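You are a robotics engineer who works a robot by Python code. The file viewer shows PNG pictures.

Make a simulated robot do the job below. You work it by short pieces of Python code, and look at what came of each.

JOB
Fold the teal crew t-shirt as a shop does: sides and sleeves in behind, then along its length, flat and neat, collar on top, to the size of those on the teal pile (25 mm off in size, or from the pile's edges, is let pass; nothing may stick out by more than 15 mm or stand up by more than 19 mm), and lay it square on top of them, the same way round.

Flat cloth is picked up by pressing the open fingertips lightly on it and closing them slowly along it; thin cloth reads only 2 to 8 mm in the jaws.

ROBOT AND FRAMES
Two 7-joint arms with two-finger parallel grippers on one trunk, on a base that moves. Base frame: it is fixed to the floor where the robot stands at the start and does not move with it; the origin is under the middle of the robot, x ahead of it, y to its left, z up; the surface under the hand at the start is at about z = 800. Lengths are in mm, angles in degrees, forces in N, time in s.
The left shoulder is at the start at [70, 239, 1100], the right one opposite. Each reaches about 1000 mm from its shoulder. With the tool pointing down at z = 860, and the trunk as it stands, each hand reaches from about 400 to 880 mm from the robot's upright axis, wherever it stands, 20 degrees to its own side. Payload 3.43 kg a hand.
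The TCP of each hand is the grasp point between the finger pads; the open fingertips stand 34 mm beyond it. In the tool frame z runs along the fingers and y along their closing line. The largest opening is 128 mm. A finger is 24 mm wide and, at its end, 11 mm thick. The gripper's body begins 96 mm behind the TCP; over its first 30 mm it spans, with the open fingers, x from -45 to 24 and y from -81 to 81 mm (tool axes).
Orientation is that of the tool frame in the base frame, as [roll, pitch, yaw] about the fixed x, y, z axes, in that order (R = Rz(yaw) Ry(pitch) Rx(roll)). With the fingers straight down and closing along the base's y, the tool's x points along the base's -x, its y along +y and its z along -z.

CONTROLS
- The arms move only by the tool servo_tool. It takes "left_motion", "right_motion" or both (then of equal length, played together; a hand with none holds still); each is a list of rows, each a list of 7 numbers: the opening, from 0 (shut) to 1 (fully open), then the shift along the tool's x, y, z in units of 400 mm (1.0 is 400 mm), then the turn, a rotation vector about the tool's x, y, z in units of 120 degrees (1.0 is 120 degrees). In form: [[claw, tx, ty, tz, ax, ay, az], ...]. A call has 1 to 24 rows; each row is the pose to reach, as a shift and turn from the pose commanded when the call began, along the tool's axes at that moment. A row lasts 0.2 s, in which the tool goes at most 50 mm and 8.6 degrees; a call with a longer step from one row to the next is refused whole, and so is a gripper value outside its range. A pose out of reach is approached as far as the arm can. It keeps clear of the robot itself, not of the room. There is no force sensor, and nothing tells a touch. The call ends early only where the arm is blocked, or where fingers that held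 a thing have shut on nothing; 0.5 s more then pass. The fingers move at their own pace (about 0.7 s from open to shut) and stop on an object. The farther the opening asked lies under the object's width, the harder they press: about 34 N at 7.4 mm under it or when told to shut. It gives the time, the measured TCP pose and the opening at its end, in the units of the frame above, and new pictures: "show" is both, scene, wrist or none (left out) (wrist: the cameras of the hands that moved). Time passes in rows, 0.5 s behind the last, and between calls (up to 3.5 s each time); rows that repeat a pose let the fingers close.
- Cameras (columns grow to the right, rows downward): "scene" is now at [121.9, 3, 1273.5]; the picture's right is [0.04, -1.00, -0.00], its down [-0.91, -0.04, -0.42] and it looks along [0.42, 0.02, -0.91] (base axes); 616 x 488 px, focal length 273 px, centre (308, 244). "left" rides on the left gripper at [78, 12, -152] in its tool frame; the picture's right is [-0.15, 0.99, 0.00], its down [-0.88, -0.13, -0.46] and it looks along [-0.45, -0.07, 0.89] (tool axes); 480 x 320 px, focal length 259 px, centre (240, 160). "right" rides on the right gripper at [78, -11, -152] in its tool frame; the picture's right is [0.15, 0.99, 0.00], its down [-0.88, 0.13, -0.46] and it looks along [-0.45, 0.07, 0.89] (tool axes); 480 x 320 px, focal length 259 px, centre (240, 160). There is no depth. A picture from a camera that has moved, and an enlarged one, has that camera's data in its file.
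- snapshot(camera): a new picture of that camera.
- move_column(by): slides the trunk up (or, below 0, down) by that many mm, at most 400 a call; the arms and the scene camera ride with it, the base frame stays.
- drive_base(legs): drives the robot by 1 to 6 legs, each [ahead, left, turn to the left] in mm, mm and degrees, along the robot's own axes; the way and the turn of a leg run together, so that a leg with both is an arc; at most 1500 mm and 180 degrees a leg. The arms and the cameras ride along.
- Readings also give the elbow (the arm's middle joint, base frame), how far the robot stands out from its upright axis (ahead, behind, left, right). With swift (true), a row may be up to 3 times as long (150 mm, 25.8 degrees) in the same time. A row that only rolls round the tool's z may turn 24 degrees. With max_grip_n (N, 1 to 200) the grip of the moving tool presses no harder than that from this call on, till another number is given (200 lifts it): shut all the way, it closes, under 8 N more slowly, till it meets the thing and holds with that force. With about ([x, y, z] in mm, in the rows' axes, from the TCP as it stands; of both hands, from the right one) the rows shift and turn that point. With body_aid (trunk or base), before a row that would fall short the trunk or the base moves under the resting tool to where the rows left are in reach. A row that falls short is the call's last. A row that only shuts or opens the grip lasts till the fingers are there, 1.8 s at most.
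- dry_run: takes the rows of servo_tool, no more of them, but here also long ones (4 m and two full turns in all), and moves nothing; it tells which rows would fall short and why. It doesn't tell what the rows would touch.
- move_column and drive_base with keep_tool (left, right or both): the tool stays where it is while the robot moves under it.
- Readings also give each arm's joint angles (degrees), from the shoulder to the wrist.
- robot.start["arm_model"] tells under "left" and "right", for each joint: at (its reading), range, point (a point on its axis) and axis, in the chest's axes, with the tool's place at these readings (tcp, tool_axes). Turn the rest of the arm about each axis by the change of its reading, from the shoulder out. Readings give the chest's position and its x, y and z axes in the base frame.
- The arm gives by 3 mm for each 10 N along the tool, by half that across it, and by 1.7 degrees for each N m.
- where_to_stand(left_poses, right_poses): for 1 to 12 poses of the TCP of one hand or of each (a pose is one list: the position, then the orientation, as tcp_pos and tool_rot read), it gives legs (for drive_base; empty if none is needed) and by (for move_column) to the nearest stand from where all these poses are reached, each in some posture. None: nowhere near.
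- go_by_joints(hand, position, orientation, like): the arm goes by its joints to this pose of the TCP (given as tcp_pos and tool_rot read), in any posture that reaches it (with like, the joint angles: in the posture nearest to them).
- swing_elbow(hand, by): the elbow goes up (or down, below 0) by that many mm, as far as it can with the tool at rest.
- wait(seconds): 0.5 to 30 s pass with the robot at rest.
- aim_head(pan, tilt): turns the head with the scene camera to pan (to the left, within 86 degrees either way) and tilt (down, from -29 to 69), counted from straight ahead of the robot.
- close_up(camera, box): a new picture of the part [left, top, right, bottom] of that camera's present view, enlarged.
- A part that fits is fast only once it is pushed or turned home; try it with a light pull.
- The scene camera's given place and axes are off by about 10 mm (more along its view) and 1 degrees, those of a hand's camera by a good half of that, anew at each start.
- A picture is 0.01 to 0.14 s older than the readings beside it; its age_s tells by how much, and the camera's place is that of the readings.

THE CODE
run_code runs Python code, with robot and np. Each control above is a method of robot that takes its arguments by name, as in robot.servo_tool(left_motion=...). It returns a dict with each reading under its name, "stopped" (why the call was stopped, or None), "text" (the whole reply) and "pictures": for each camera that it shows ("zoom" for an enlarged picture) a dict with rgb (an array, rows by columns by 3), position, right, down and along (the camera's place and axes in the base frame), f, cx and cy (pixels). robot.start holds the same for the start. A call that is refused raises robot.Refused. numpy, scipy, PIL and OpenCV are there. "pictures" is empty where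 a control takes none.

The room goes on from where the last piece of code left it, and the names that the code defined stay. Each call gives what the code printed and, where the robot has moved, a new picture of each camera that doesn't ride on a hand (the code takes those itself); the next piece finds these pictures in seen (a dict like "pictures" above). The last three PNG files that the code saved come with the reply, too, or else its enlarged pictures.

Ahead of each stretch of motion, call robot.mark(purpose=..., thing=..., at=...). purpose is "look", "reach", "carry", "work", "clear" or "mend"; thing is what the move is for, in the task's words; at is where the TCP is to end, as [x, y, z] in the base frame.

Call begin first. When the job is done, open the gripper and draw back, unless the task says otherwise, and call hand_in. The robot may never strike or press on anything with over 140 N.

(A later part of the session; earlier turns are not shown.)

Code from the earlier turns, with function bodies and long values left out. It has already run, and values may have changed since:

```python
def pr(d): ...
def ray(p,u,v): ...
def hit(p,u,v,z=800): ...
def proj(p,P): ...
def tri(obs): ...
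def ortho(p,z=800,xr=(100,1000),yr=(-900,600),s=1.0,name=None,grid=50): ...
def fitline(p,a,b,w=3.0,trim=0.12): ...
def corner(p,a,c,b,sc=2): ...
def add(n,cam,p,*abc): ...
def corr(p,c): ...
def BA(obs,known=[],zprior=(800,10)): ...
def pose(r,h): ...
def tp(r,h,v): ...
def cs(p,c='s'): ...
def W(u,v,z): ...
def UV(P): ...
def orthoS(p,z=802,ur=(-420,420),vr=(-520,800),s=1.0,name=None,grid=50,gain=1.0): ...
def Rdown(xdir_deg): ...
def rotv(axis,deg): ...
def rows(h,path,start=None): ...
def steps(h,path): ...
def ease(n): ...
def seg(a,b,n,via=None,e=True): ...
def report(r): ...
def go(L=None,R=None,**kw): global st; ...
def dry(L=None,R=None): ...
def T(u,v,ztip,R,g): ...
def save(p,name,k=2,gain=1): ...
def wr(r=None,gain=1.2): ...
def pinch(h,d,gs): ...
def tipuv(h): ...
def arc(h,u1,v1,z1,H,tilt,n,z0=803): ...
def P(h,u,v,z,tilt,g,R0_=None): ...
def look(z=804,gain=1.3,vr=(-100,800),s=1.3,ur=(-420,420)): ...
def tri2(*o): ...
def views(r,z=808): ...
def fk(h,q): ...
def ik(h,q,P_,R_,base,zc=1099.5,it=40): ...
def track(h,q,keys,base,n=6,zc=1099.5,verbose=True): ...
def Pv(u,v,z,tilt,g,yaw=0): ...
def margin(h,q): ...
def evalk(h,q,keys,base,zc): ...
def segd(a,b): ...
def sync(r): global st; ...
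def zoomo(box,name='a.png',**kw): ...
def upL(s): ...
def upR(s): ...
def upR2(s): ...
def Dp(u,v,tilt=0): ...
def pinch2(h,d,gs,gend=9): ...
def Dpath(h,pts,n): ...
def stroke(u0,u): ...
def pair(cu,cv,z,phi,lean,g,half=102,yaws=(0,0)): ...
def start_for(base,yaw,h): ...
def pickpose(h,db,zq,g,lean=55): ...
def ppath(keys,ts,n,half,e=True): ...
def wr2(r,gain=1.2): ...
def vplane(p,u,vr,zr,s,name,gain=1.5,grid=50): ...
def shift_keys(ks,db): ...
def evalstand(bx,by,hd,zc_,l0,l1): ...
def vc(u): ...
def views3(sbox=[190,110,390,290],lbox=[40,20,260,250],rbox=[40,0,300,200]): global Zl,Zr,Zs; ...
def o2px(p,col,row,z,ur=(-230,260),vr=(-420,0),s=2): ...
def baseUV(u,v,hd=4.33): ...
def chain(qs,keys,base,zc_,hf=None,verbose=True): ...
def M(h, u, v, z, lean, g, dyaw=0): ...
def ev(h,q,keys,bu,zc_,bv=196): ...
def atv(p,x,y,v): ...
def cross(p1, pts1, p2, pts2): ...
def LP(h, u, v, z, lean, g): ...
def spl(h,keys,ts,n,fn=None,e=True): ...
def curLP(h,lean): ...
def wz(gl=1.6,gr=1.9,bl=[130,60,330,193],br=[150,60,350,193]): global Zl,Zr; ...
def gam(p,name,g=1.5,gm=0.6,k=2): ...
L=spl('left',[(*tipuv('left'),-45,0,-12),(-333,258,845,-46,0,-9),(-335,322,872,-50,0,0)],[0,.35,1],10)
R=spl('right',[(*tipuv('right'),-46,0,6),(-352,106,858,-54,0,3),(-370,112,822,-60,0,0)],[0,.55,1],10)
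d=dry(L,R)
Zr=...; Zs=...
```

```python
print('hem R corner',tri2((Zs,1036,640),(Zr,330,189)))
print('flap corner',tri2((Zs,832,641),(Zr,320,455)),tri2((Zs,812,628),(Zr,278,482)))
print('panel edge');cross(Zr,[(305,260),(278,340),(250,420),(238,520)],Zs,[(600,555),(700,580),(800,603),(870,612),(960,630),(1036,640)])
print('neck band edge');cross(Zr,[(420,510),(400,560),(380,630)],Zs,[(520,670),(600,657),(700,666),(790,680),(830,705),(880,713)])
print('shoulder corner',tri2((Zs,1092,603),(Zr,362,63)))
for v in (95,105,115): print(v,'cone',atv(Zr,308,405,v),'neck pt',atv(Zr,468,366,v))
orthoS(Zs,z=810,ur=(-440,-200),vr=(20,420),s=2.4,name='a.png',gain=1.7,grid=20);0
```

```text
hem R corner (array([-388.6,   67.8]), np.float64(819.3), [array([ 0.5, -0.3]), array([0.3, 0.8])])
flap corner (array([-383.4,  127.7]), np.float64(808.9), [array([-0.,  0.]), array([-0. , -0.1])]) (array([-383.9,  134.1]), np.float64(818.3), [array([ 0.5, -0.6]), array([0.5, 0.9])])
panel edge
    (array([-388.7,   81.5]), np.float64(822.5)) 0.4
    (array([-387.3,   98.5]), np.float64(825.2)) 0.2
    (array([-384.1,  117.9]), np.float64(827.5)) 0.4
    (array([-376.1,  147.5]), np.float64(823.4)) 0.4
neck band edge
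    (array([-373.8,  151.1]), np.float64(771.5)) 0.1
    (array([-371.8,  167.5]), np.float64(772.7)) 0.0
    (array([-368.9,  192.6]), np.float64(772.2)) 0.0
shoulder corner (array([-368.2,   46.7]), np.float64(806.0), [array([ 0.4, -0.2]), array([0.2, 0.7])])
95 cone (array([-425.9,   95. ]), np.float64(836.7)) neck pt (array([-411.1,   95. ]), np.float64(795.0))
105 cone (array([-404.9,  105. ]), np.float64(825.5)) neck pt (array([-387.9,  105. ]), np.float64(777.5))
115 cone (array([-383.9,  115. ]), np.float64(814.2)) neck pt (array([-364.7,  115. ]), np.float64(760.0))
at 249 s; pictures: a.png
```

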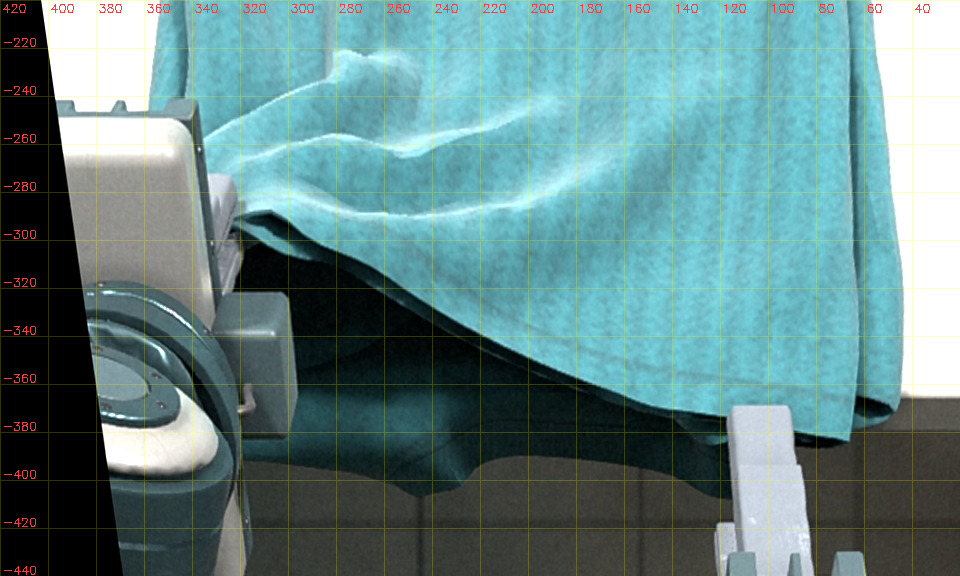

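```python
kr=[(-404,97,801,-63,42),(-394,89,801,-62,44),(-383,87,801,-62,44),(-378,87,804,-62,42),(-376,87,811,-62,34),(-372,87,817,-62,25),(-370,87,820,-62,15),(-370,87,822,-62,0),(-370,87,823,-62,0),(-370,87,823,-62,0),(-370,87,823,-62,0)]
R=[LP('right',*k) for k in kr];print(steps('right',R));d=dry(None,R)
if 'every row' in d['text']:
    robot.mark(purpose='mend',thing='right hem corner of the teal t-shirt',at=R[-1][0].tolist())
    r=go(None,R,max_grip_n=18)
    b=robot.close_up(camera='right',box=[170,40,380,200])['pictures']['zoom'];gam(b,'b.png',1.5);Zr=cs(b,'r')
    z=robot.close_up(camera='scene',box=[240,225,370,305])['pictures']['zoom'];gam(z,'z.png',1.8);Zs=cs(z)
```

```text
(np.float64(14.4), np.float64(1.0))
every row is in reach
left tip uvz [-335.7  321.7] 872.5 err [-0.6 -0.4  0.5] ang 0.2 grip 4.8 J [67.1, 33.2, -110.7, 130.1, 5.2, -94.2, 18.0]
right tip uvz [-370.2   86.8] 823.0 err [-0.2 -0.2  0. ] ang 0.2 grip 4.1 J [53.8, 29.2, -115.2, 123.9, -20.2, -99.3, 19.5]
t 251.2 stopped None base [-395.1, -205.9, 3.6] chest [-389.0, -204.7, 1288.0]
at 251 s; pictures: scene, b.png, z.png
```

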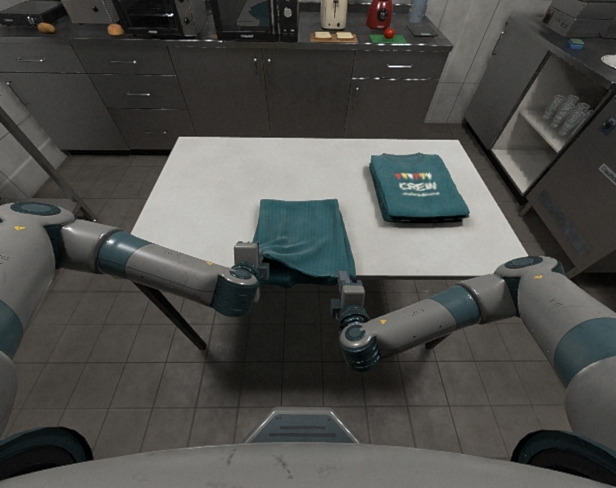

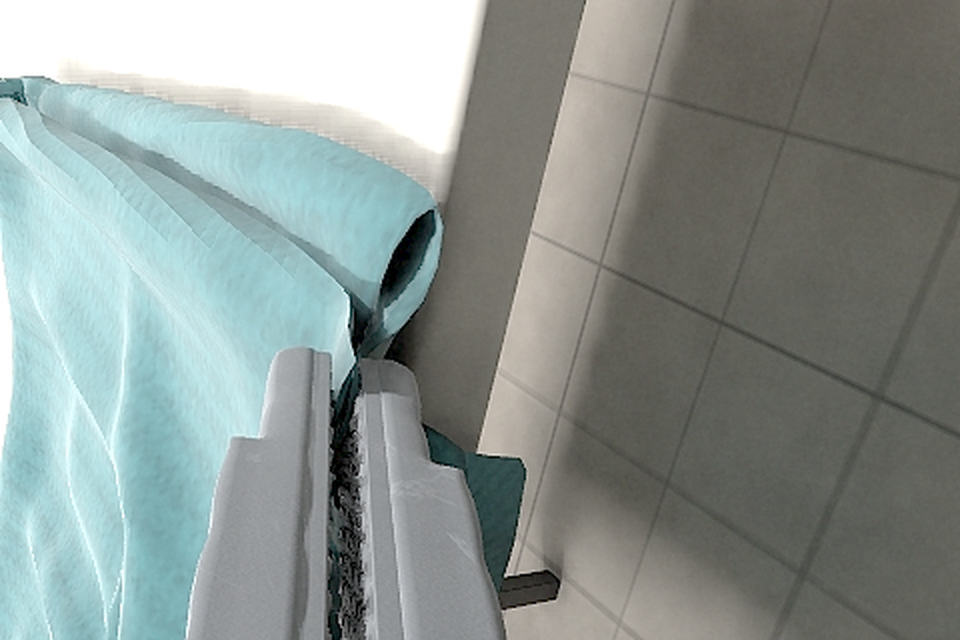

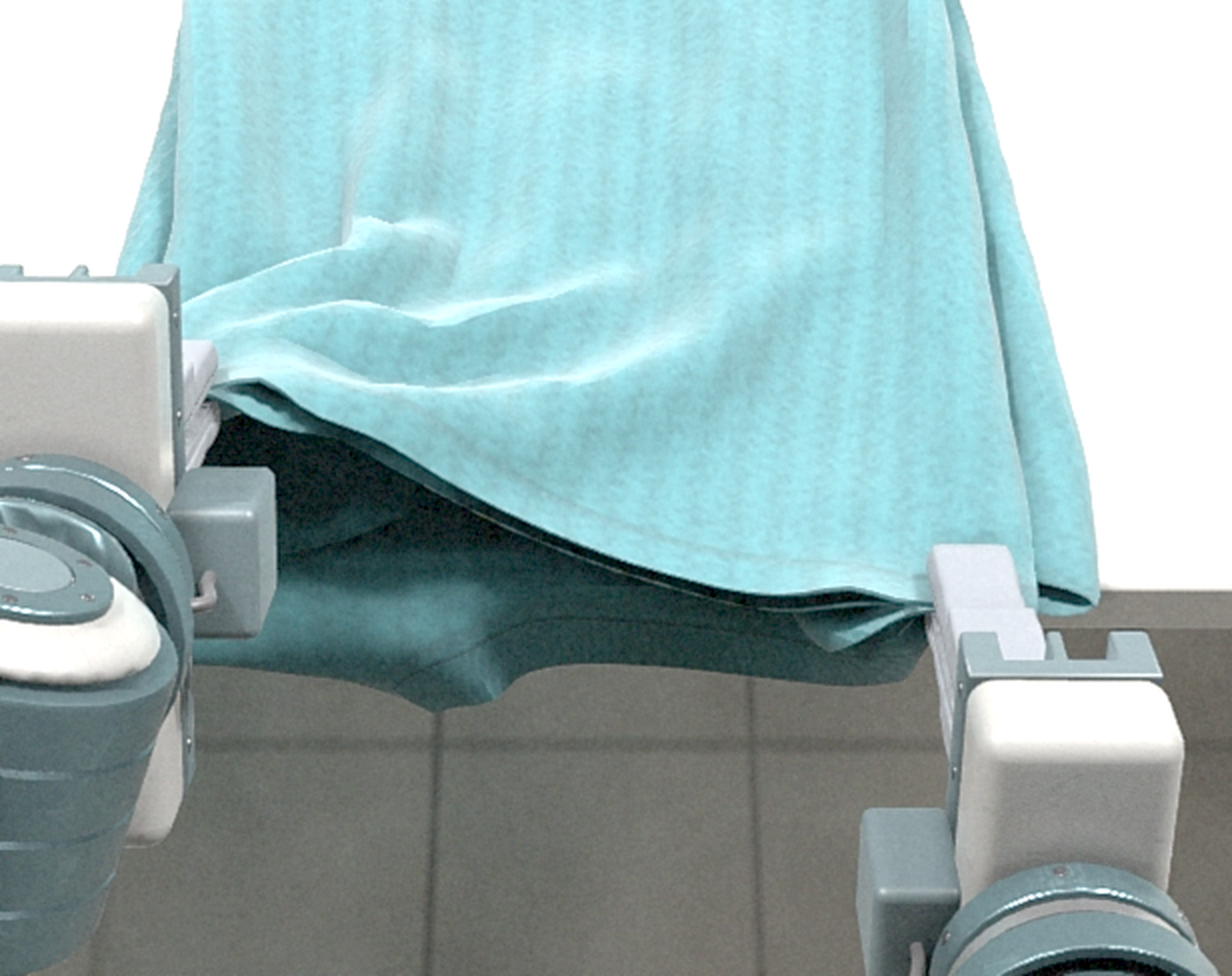

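```python
R=spl('right',[(*tipuv('right'),-62,0),(-355,90,872,-55,0)],[0,1],5)
r=go(None,R)
b=robot.close_up(camera='right',box=[170,40,410,220])['pictures']['zoom'];gam(b,'b.png',1.6);Zr=cs(b,'r')
z=robot.close_up(camera='scene',box=[240,225,370,305])['pictures']['zoom'];gam(z,'z.png',2.2);Zs=cs(z)
```

```text
left tip uvz [-335.7  321.7] 872.5 err [-0.6 -0.4  0.5] ang 0.2 grip 4.8 J [67.1, 33.2, -110.7, 130.1, 5.2, -94.2, 18.0]
right tip uvz [-355.6   89.6] 872.0 err [-0.6 -0.5 -0. ] ang 0.1 grip 4.4 J [60.2, 30.5, -108.8, 130.7, -4.9, -99.6, 14.9]
t 253.0 stopped None base [-395.1, -205.8, 3.6] chest [-388.9, -204.6, 1287.9]
at 253 s; pictures: scene, b.png, z.png
```

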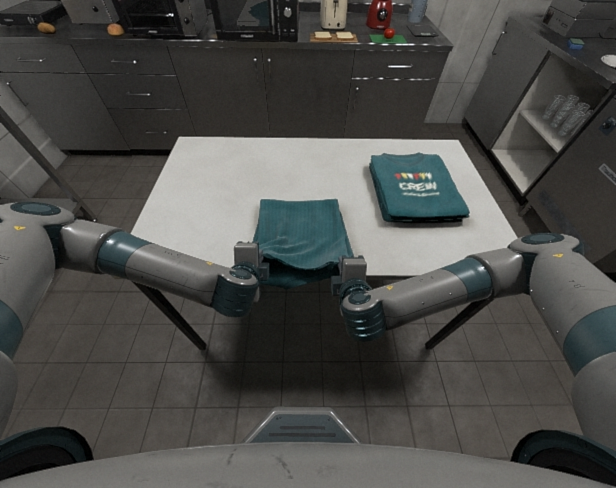

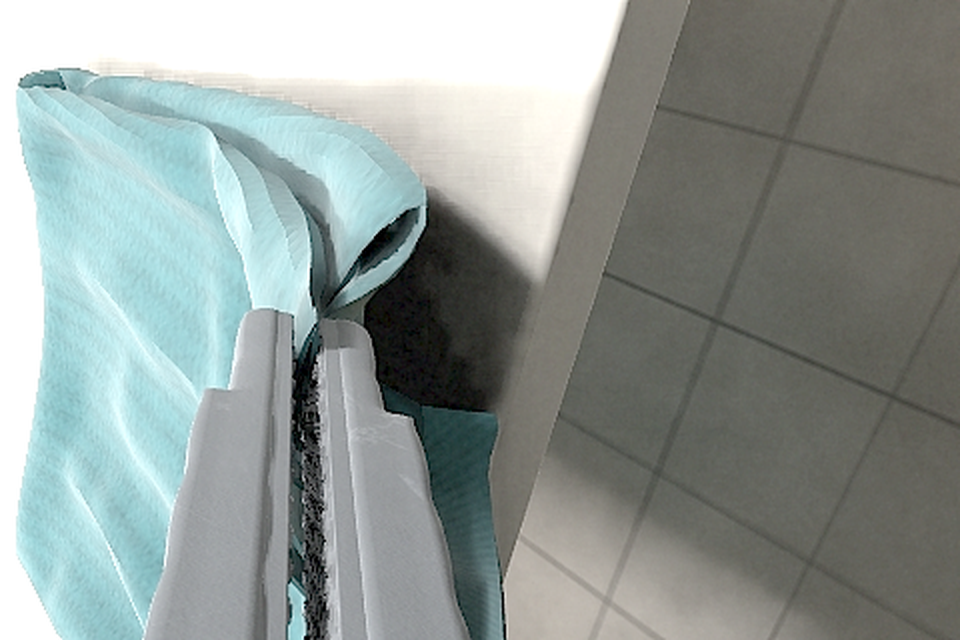

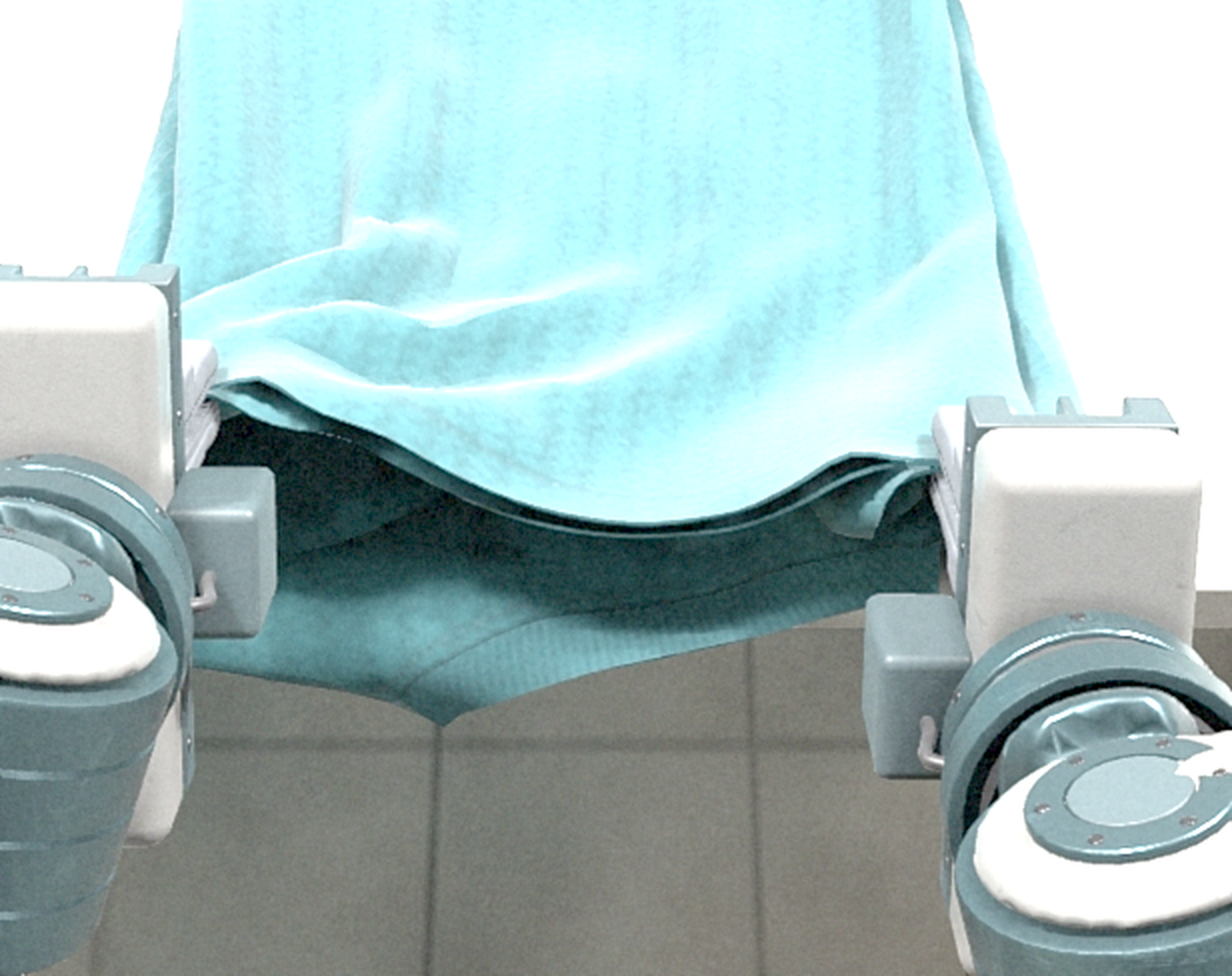

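```python
L=spl('left',[(*tipuv('left'),-50,0),(-354,323,845,-57,0),(-364,324,823,-61,0)],[0,.55,1],6)
for k in [(-366,324,818,-61,14),(-371,324,813,-61,26),(-384,323,809,-61,36),(-401,318,805,-61,42),(-417,303,798,-62,44),(-428,282,789,-63,46),(-432,263,781,-64,48),(-432,254,777,-64,48)]:
    L.append(LP('left',*k))
print(steps('left',L));d=dry(L)
if 'every row' in d['text']:
    robot.mark(purpose='mend',thing='neck band of the teal t-shirt, to free the snag',at=L[-1][0].tolist())
    r=go(L)
    a=robot.close_up(camera='left',box=[90,20,370,230])['pictures']['zoom'];gam(a,'a.png',1.6);Zl=cs(a,'l')
    z=robot.close_up(camera='scene',box=[230,235,360,305])['pictures']['zoom'];gam(z,'z.png',2.0);Zs0=Zs;Zs=cs(z)
```

```text
(np.float64(25.2), np.float64(2.6))
every row is in reach
left tip uvz [-422.4  253.7] 799.1 err [-0.9 -0.5  0.3] ang 0.4 grip 49.2 J [39.6, 23.1, -108.8, 120.1, -31.8, -104.8, 11.8]
right tip uvz [-355.3   89.3] 872.1 err [-0.3 -0.8 -0. ] ang 0.2 grip 4.4 J [60.2, 30.5, -108.8, 130.5, -5.0, -99.5, 14.9]
t 256.6 stopped None base [-395.1, -205.8, 3.6] chest [-389.4, -205.1, 1288.3]
at 257 s; pictures: scene, a.png, z.png
```

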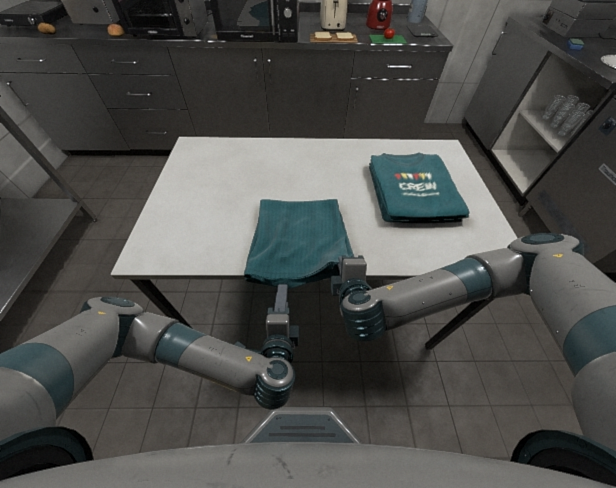

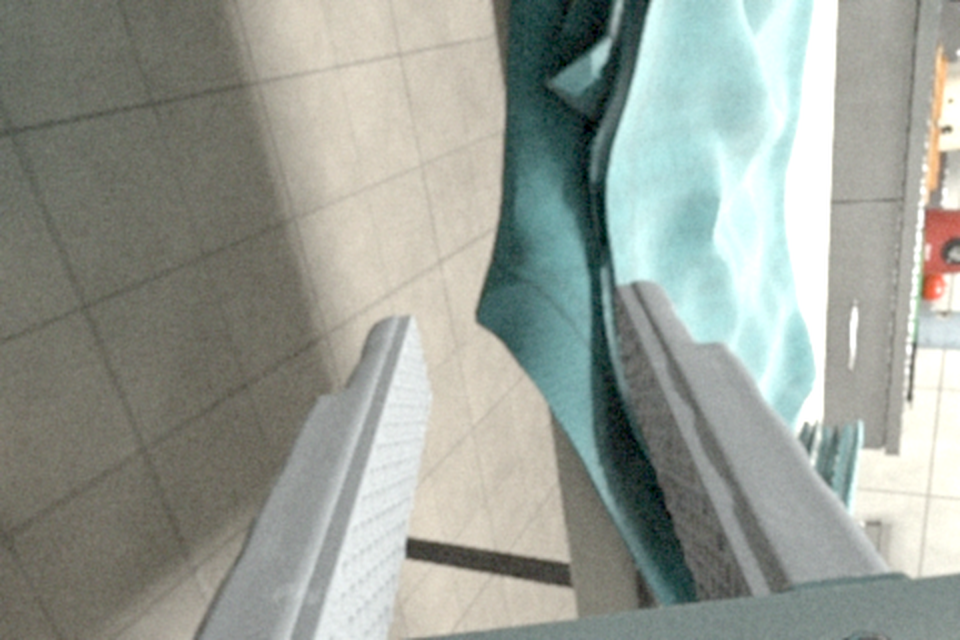

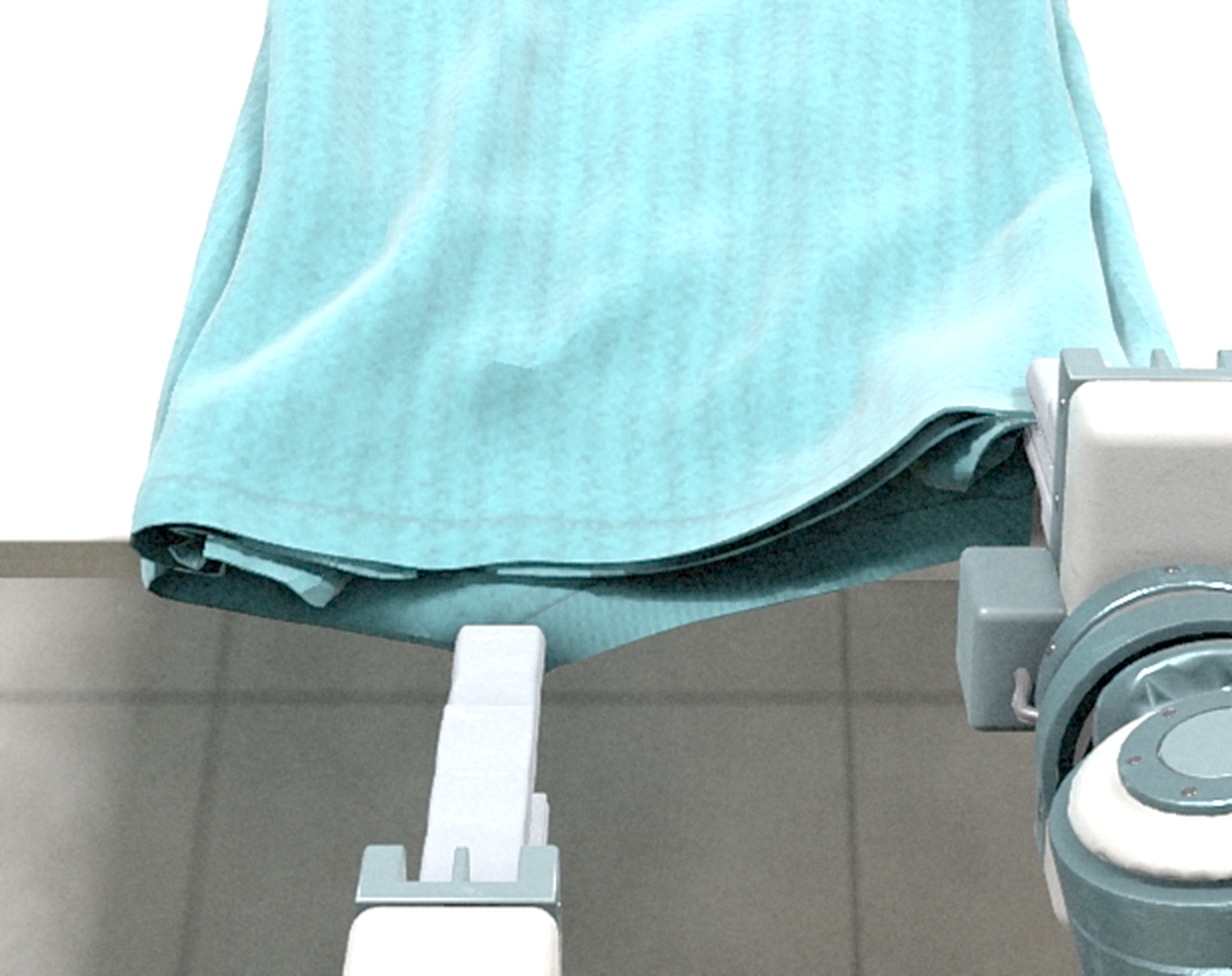

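```python
nk=tri2((Zs0,443,725),(Zl,477,318));print(nk)
(nu,nv),nz=nk[0],nk[1]
gv=nv-3
kl=[(-420,gv,nz-7,-64,48),(-404,gv,nz-12,-64,48),(-388,gv,nz-13,-64,46),(-380,gv,nz-10,-64,40),(-378,gv,nz+0,-64,30),(-378,gv,nz+10,-64,20),(-378,gv,nz+16,-64,14),(-378,gv,nz+19,-64,0),(-378,gv,nz+20,-64,0),(-378,gv,nz+20,-64,0),(-378,gv,nz+20,-64,0)]
L=[LP('left',*k) for k in kl];print(steps('left',L));d=dry(L)
if 'every row' in d['text'] and -410<nu<-388 and 765<nz<795:
    robot.mark(purpose='mend',thing='neck band of the teal t-shirt, to free the snag',at=L[-1][0].tolist())
    r=go(L,max_grip_n=18)
    a=robot.close_up(camera='left',box=[90,20,370,230])['pictures']['zoom'];gam(a,'a.png',1.6);Zl=cs(a,'l')
    z=robot.close_up(camera='scene',box=[230,235,360,305])['pictures']['zoom'];gam(z,'z.png',2.0);Zs=cs(z)
```

```text
(array([-389.7,  246.4]), np.float64(768.2), [array([-0.6, -0.4]), array([-0.3,  0.7])])
(np.float64(22.5), np.float64(0.0))
every row is in reach
left tip uvz [-378.3  243.3] 788.5 err [-0.3 -0.1  0.4] ang 0.2 grip 2.6 J [41.9, 22.4, -106.0, 114.7, -27.6, -98.9, 12.6]
right tip uvz [-355.4   89.3] 872.2 err [-0.4 -0.8  0.1] ang 0.2 grip 4.4 J [60.3, 30.5, -108.8, 130.6, -4.9, -99.6, 14.9]
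t 259.0 stopped None base [-395.0, -205.9, 3.6] chest [-389.3, -205.1, 1287.7]
at 260 s; pictures: scene, a.png, z.png
```

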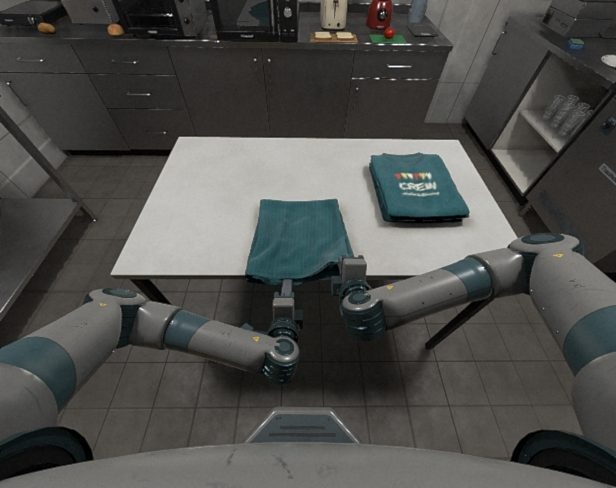

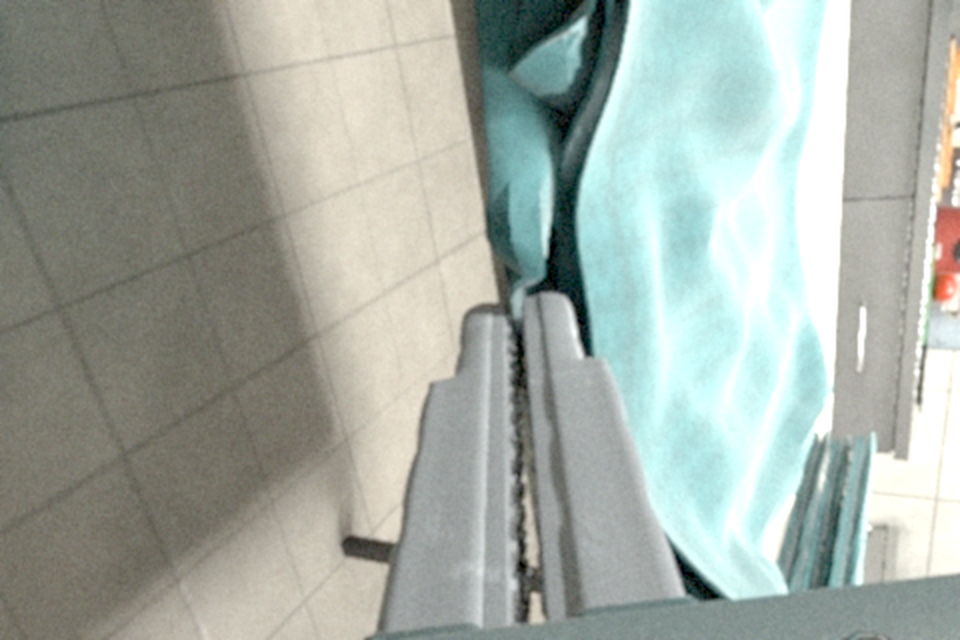

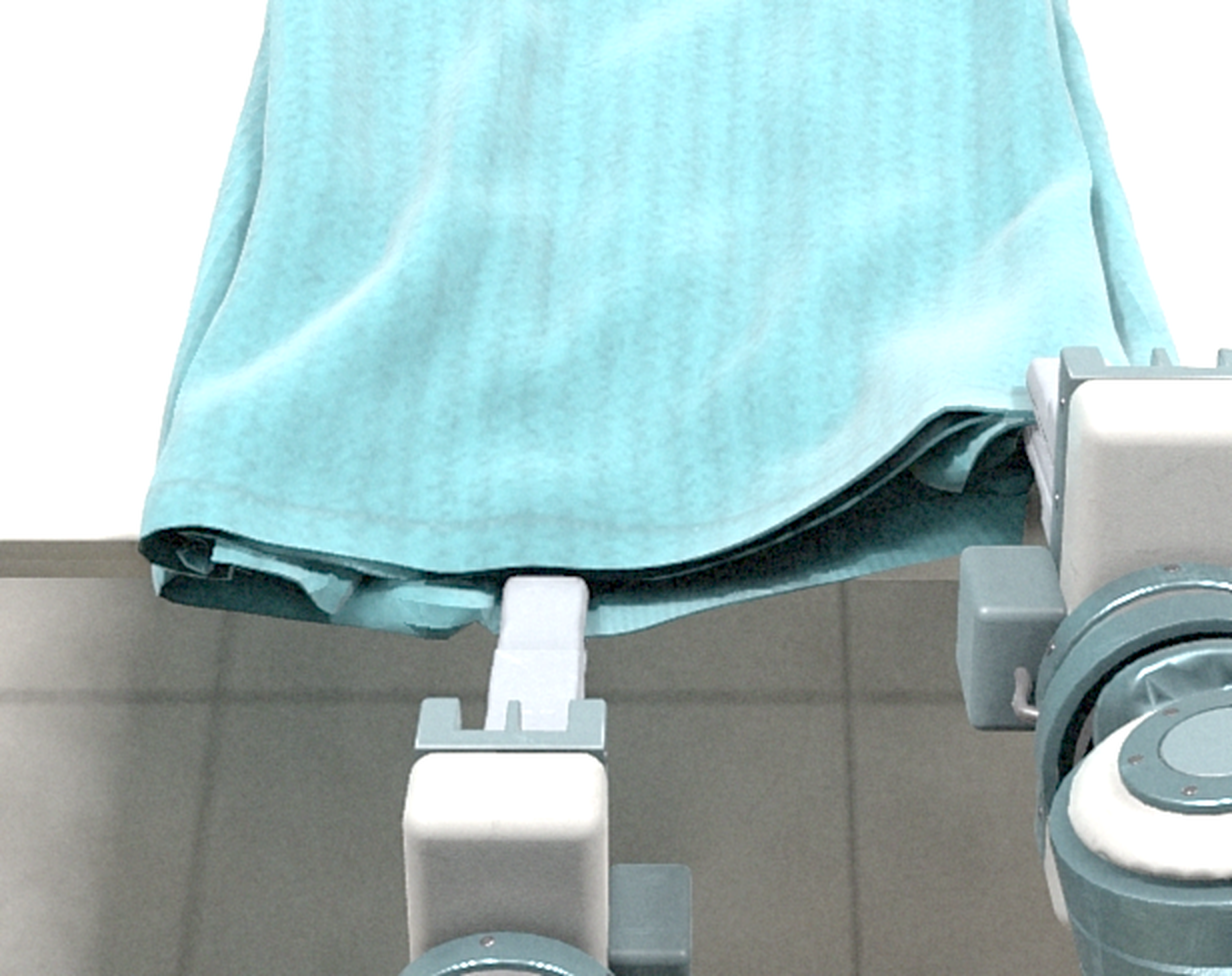

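```python
L=spl('left',[(*tipuv('left'),-64,0),(-400,268,795,-64,0)],[0,1],8)
robot.mark(purpose='mend',thing='pull the snag between collar and hem apart',at=L[-1][0].tolist())
r=go(L,max_grip_n=30)
def three(sb=[230,235,370,305]):
    global Zs,Zl,Zr
    a=robot.close_up(camera='left',box=[90,20,370,230])['pictures']['zoom'];gam(a,'a.png',1.6);Zl=cs(a,'l')
    b=robot.close_up(camera='right',box=[170,40,410,220])['pictures']['zoom'];gam(b,'b.png',1.6);Zr=cs(b,'r')
    z=robot.close_up(camera='scene',box=sb)['pictures']['zoom'];gam(z,'z.png',2.0);Zs=cs(z)
three()
```

```text
left tip uvz [-399.8  267.5] 795.9 err [ 0.2 -0.4  0.7] ang 0.3 grip 2.6 J [41.3, 25.5, -108.1, 119.1, -30.2, -101.0, 13.0]
right tip uvz [-355.5   89.6] 872.0 err [-0.5 -0.5 -0. ] ang 0.1 grip 4.4 J [60.2, 30.5, -108.8, 130.6, -4.9, -99.4, 14.9]
t 261.7 stopped None base [-395.1, -205.9, 3.6] chest [-389.3, -205.1, 1288.0]
at 263 s; pictures: scene, a.png, b.png, z.png
```

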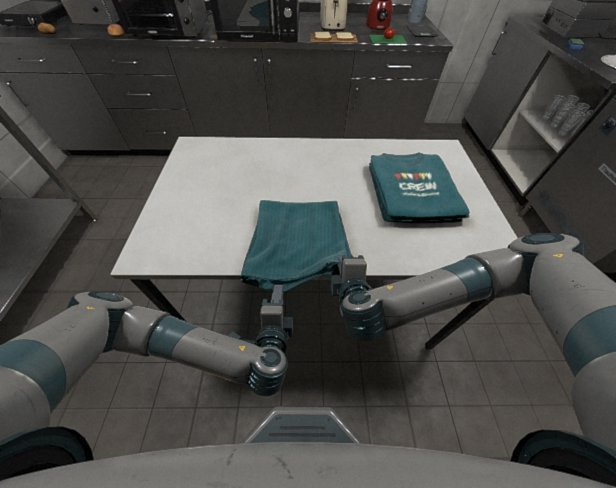

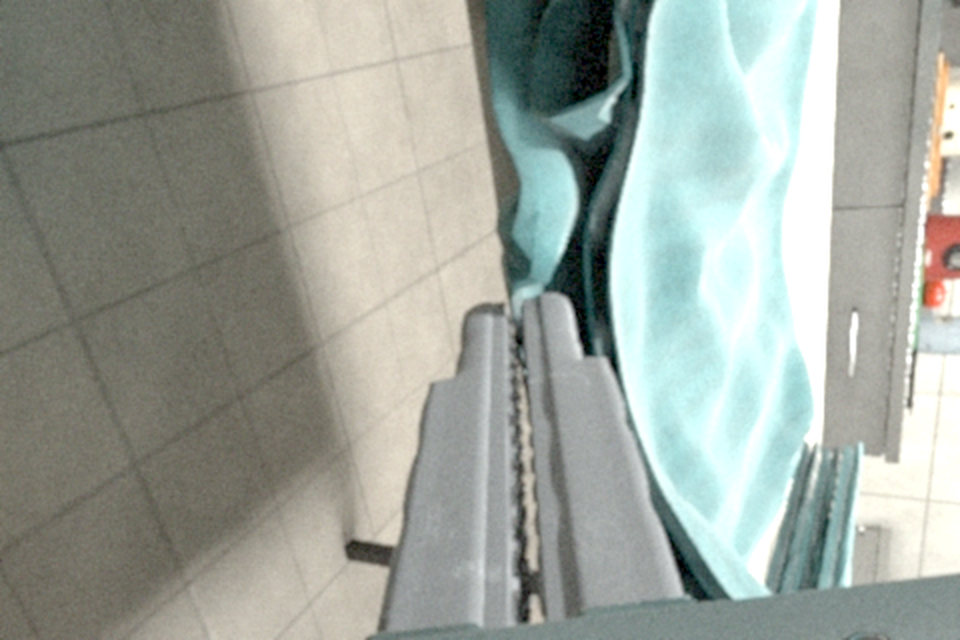

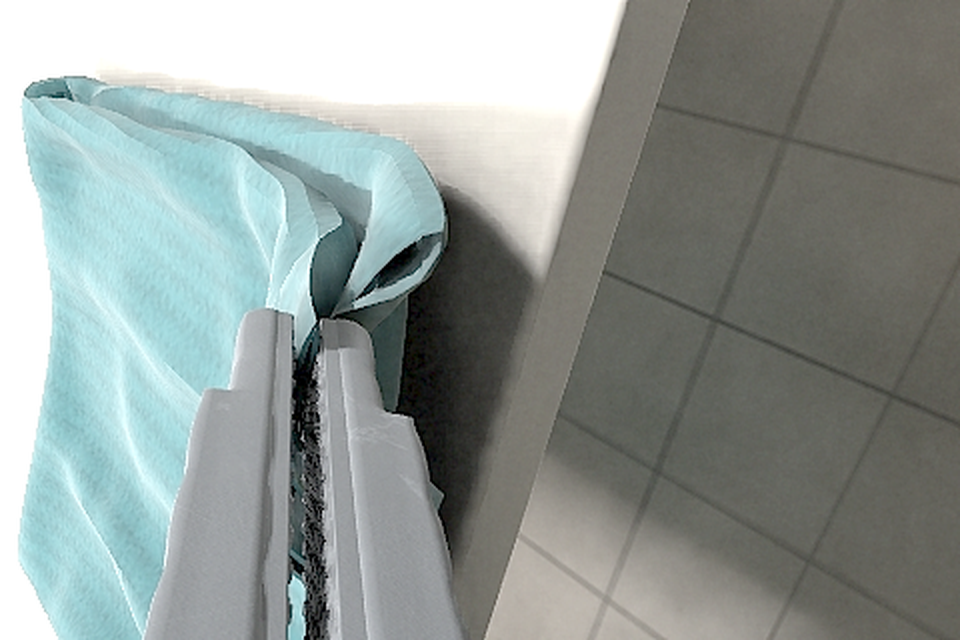

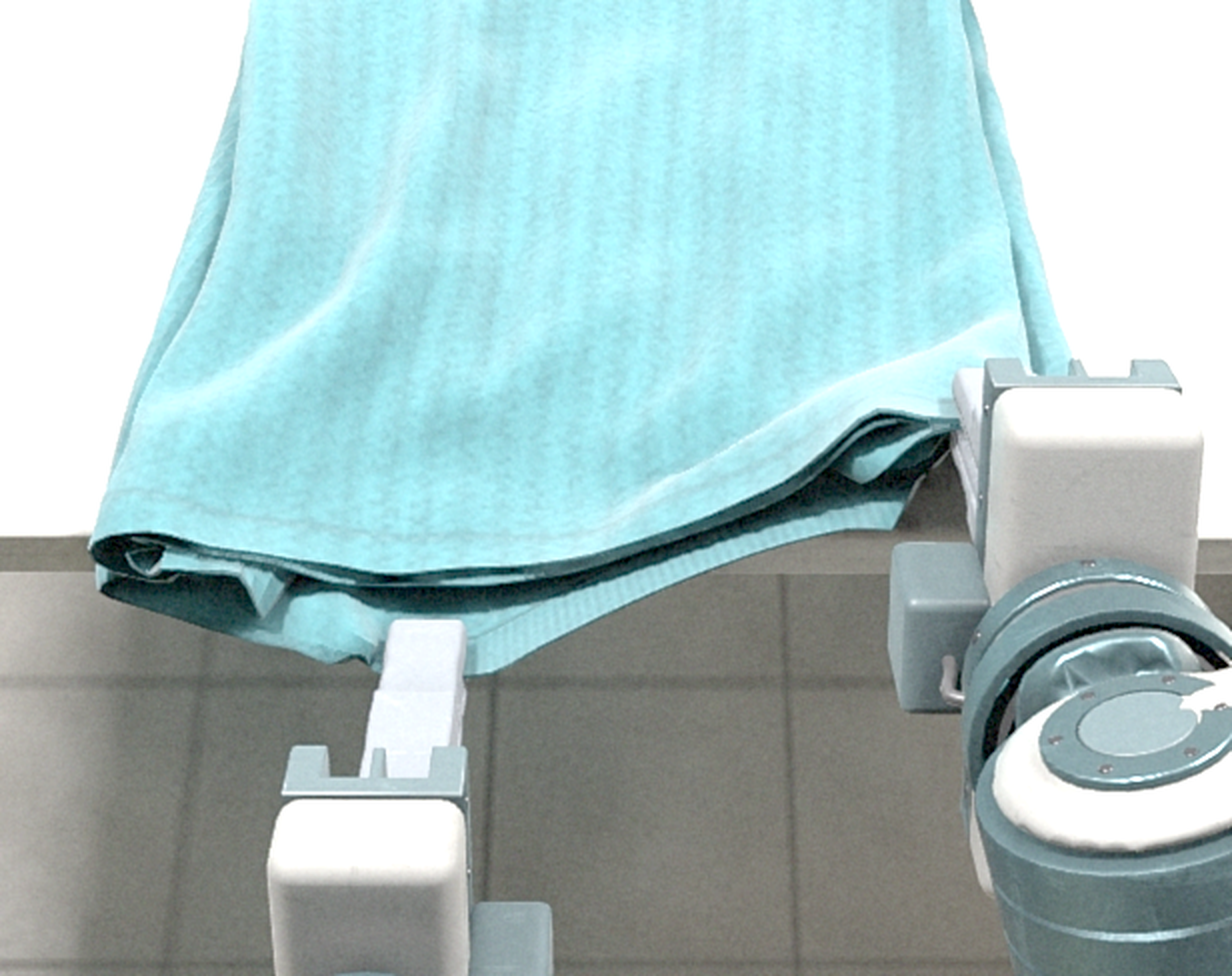

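```python
R=spl('right',[(*tipuv('right'),-55,0),(-345,80,888,-55,0)],[0,1],7)
r=go(None,R,max_grip_n=30);three()
```

```text
left tip uvz [-400.   266.5] 796.4 err [-0.  -1.3  1.2] ang 0.5 grip 2.6 J [41.3, 25.5, -108.1, 119.2, -30.4, -100.9, 13.0]
right tip uvz [-345.9   80.5] 887.0 err [-0.8  0.3 -0.9] ang 0.4 grip 4.1 J [62.0, 32.5, -107.4, 131.8, -2.7, -97.9, 13.8]
t 264.3 stopped None base [-395.1, -205.9, 3.6] chest [-389.3, -205.1, 1288.0]
at 264 s; pictures: scene, a.png, b.png, z.png
```

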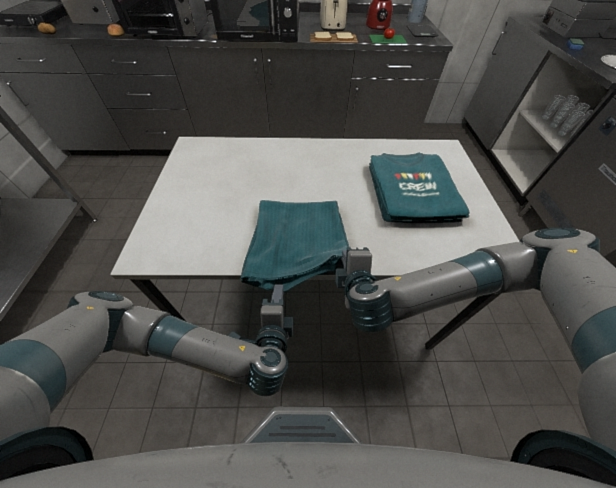

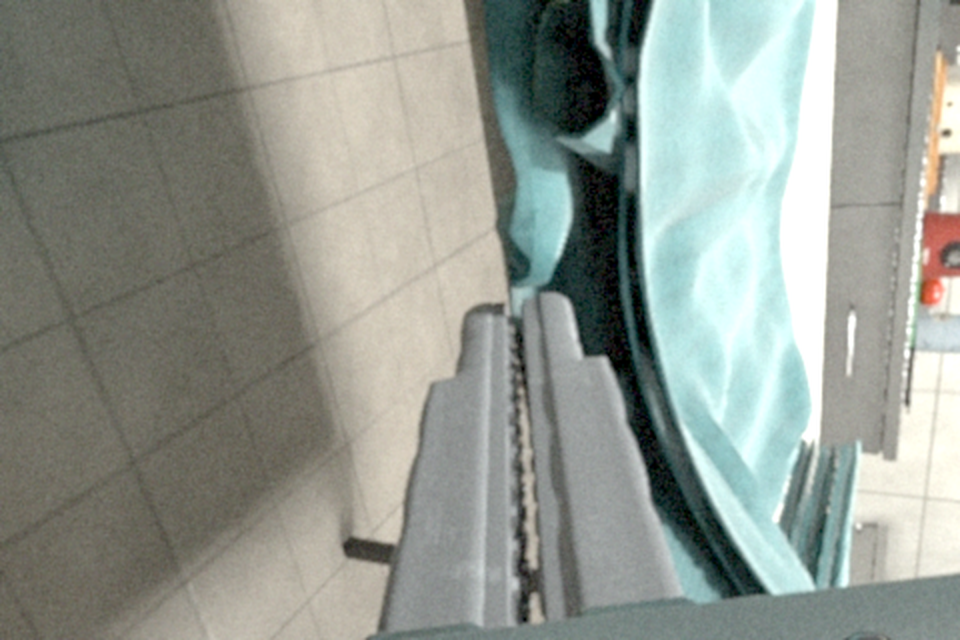

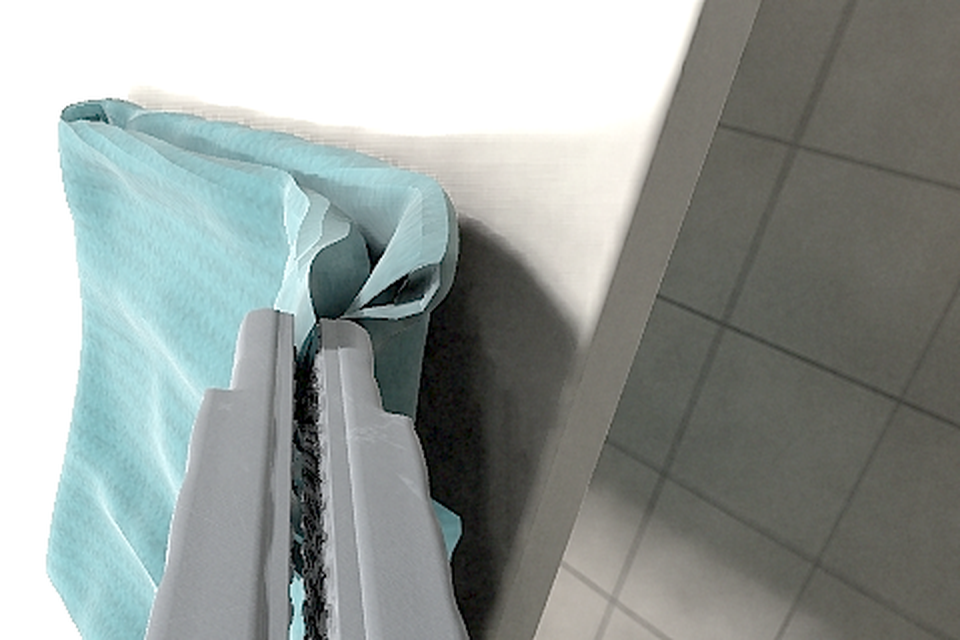

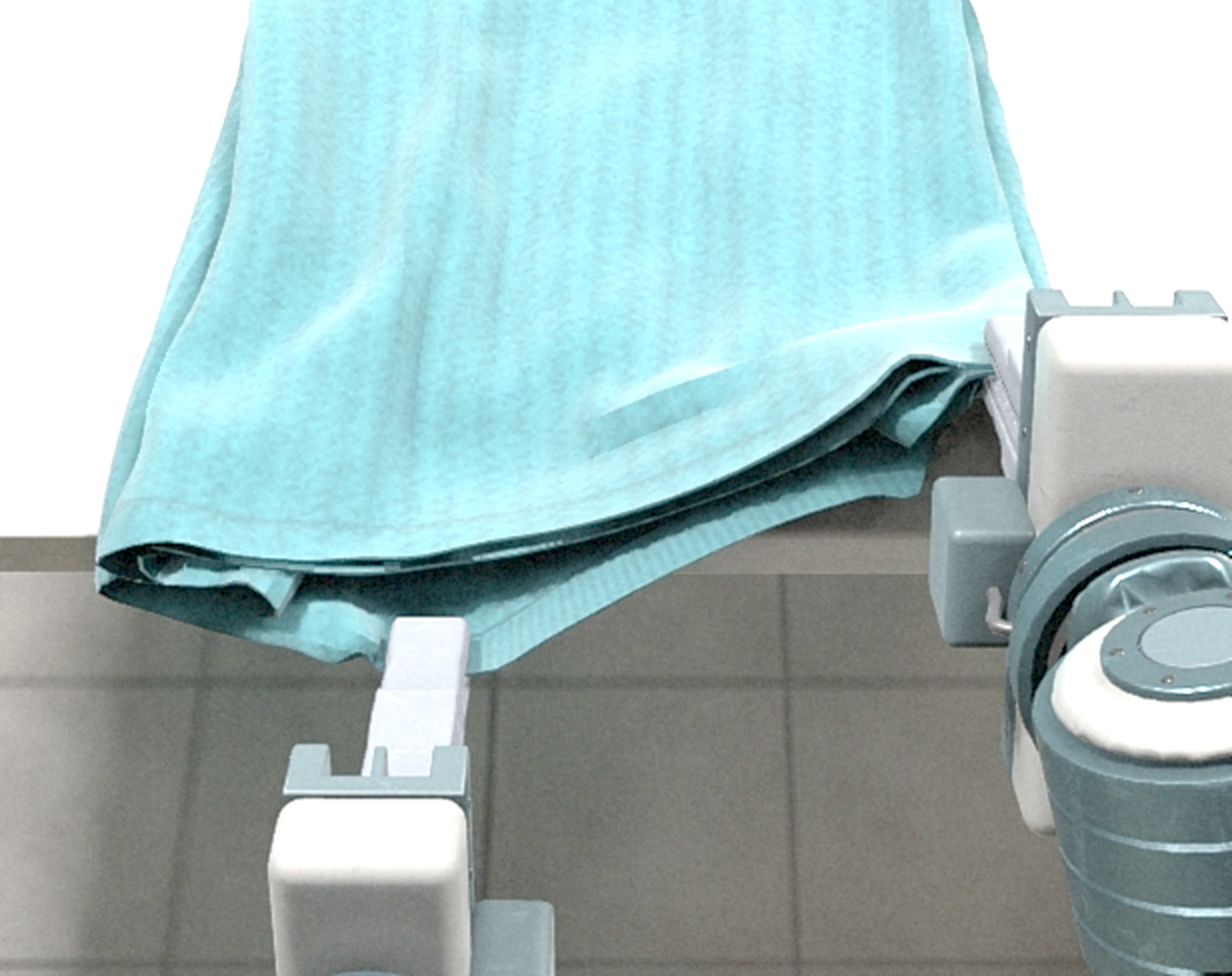

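```python
R=spl('right',[(*tipuv('right'),-55,0),(-338,73,899,-55,0)],[0,1],6)
r=go(None,R,max_grip_n=30);three()
z=robot.close_up(camera='scene',box=[318,245,358,277])['pictures']['zoom'];gam(z,'a.png',2.8,0.55)
```

```text
left tip uvz [-399.6  265.8] 797.0 err [ 0.4 -1.9  1.7] ang 0.6 grip 2.6 J [41.3, 25.5, -108.1, 119.2, -30.5, -100.8, 13.1]
right tip uvz [-339.5   75. ] 897.7 err [-1.6  1.5 -1.2] ang 0.6 grip 4.1 J [63.2, 33.8, -106.4, 132.6, -1.2, -96.9, 13.0]
t 265.8 stopped None base [-395.1, -205.9, 3.6] chest [-389.3, -205.1, 1288.0]
at 266 s; pictures: scene, b.png, z.png, a.png
```

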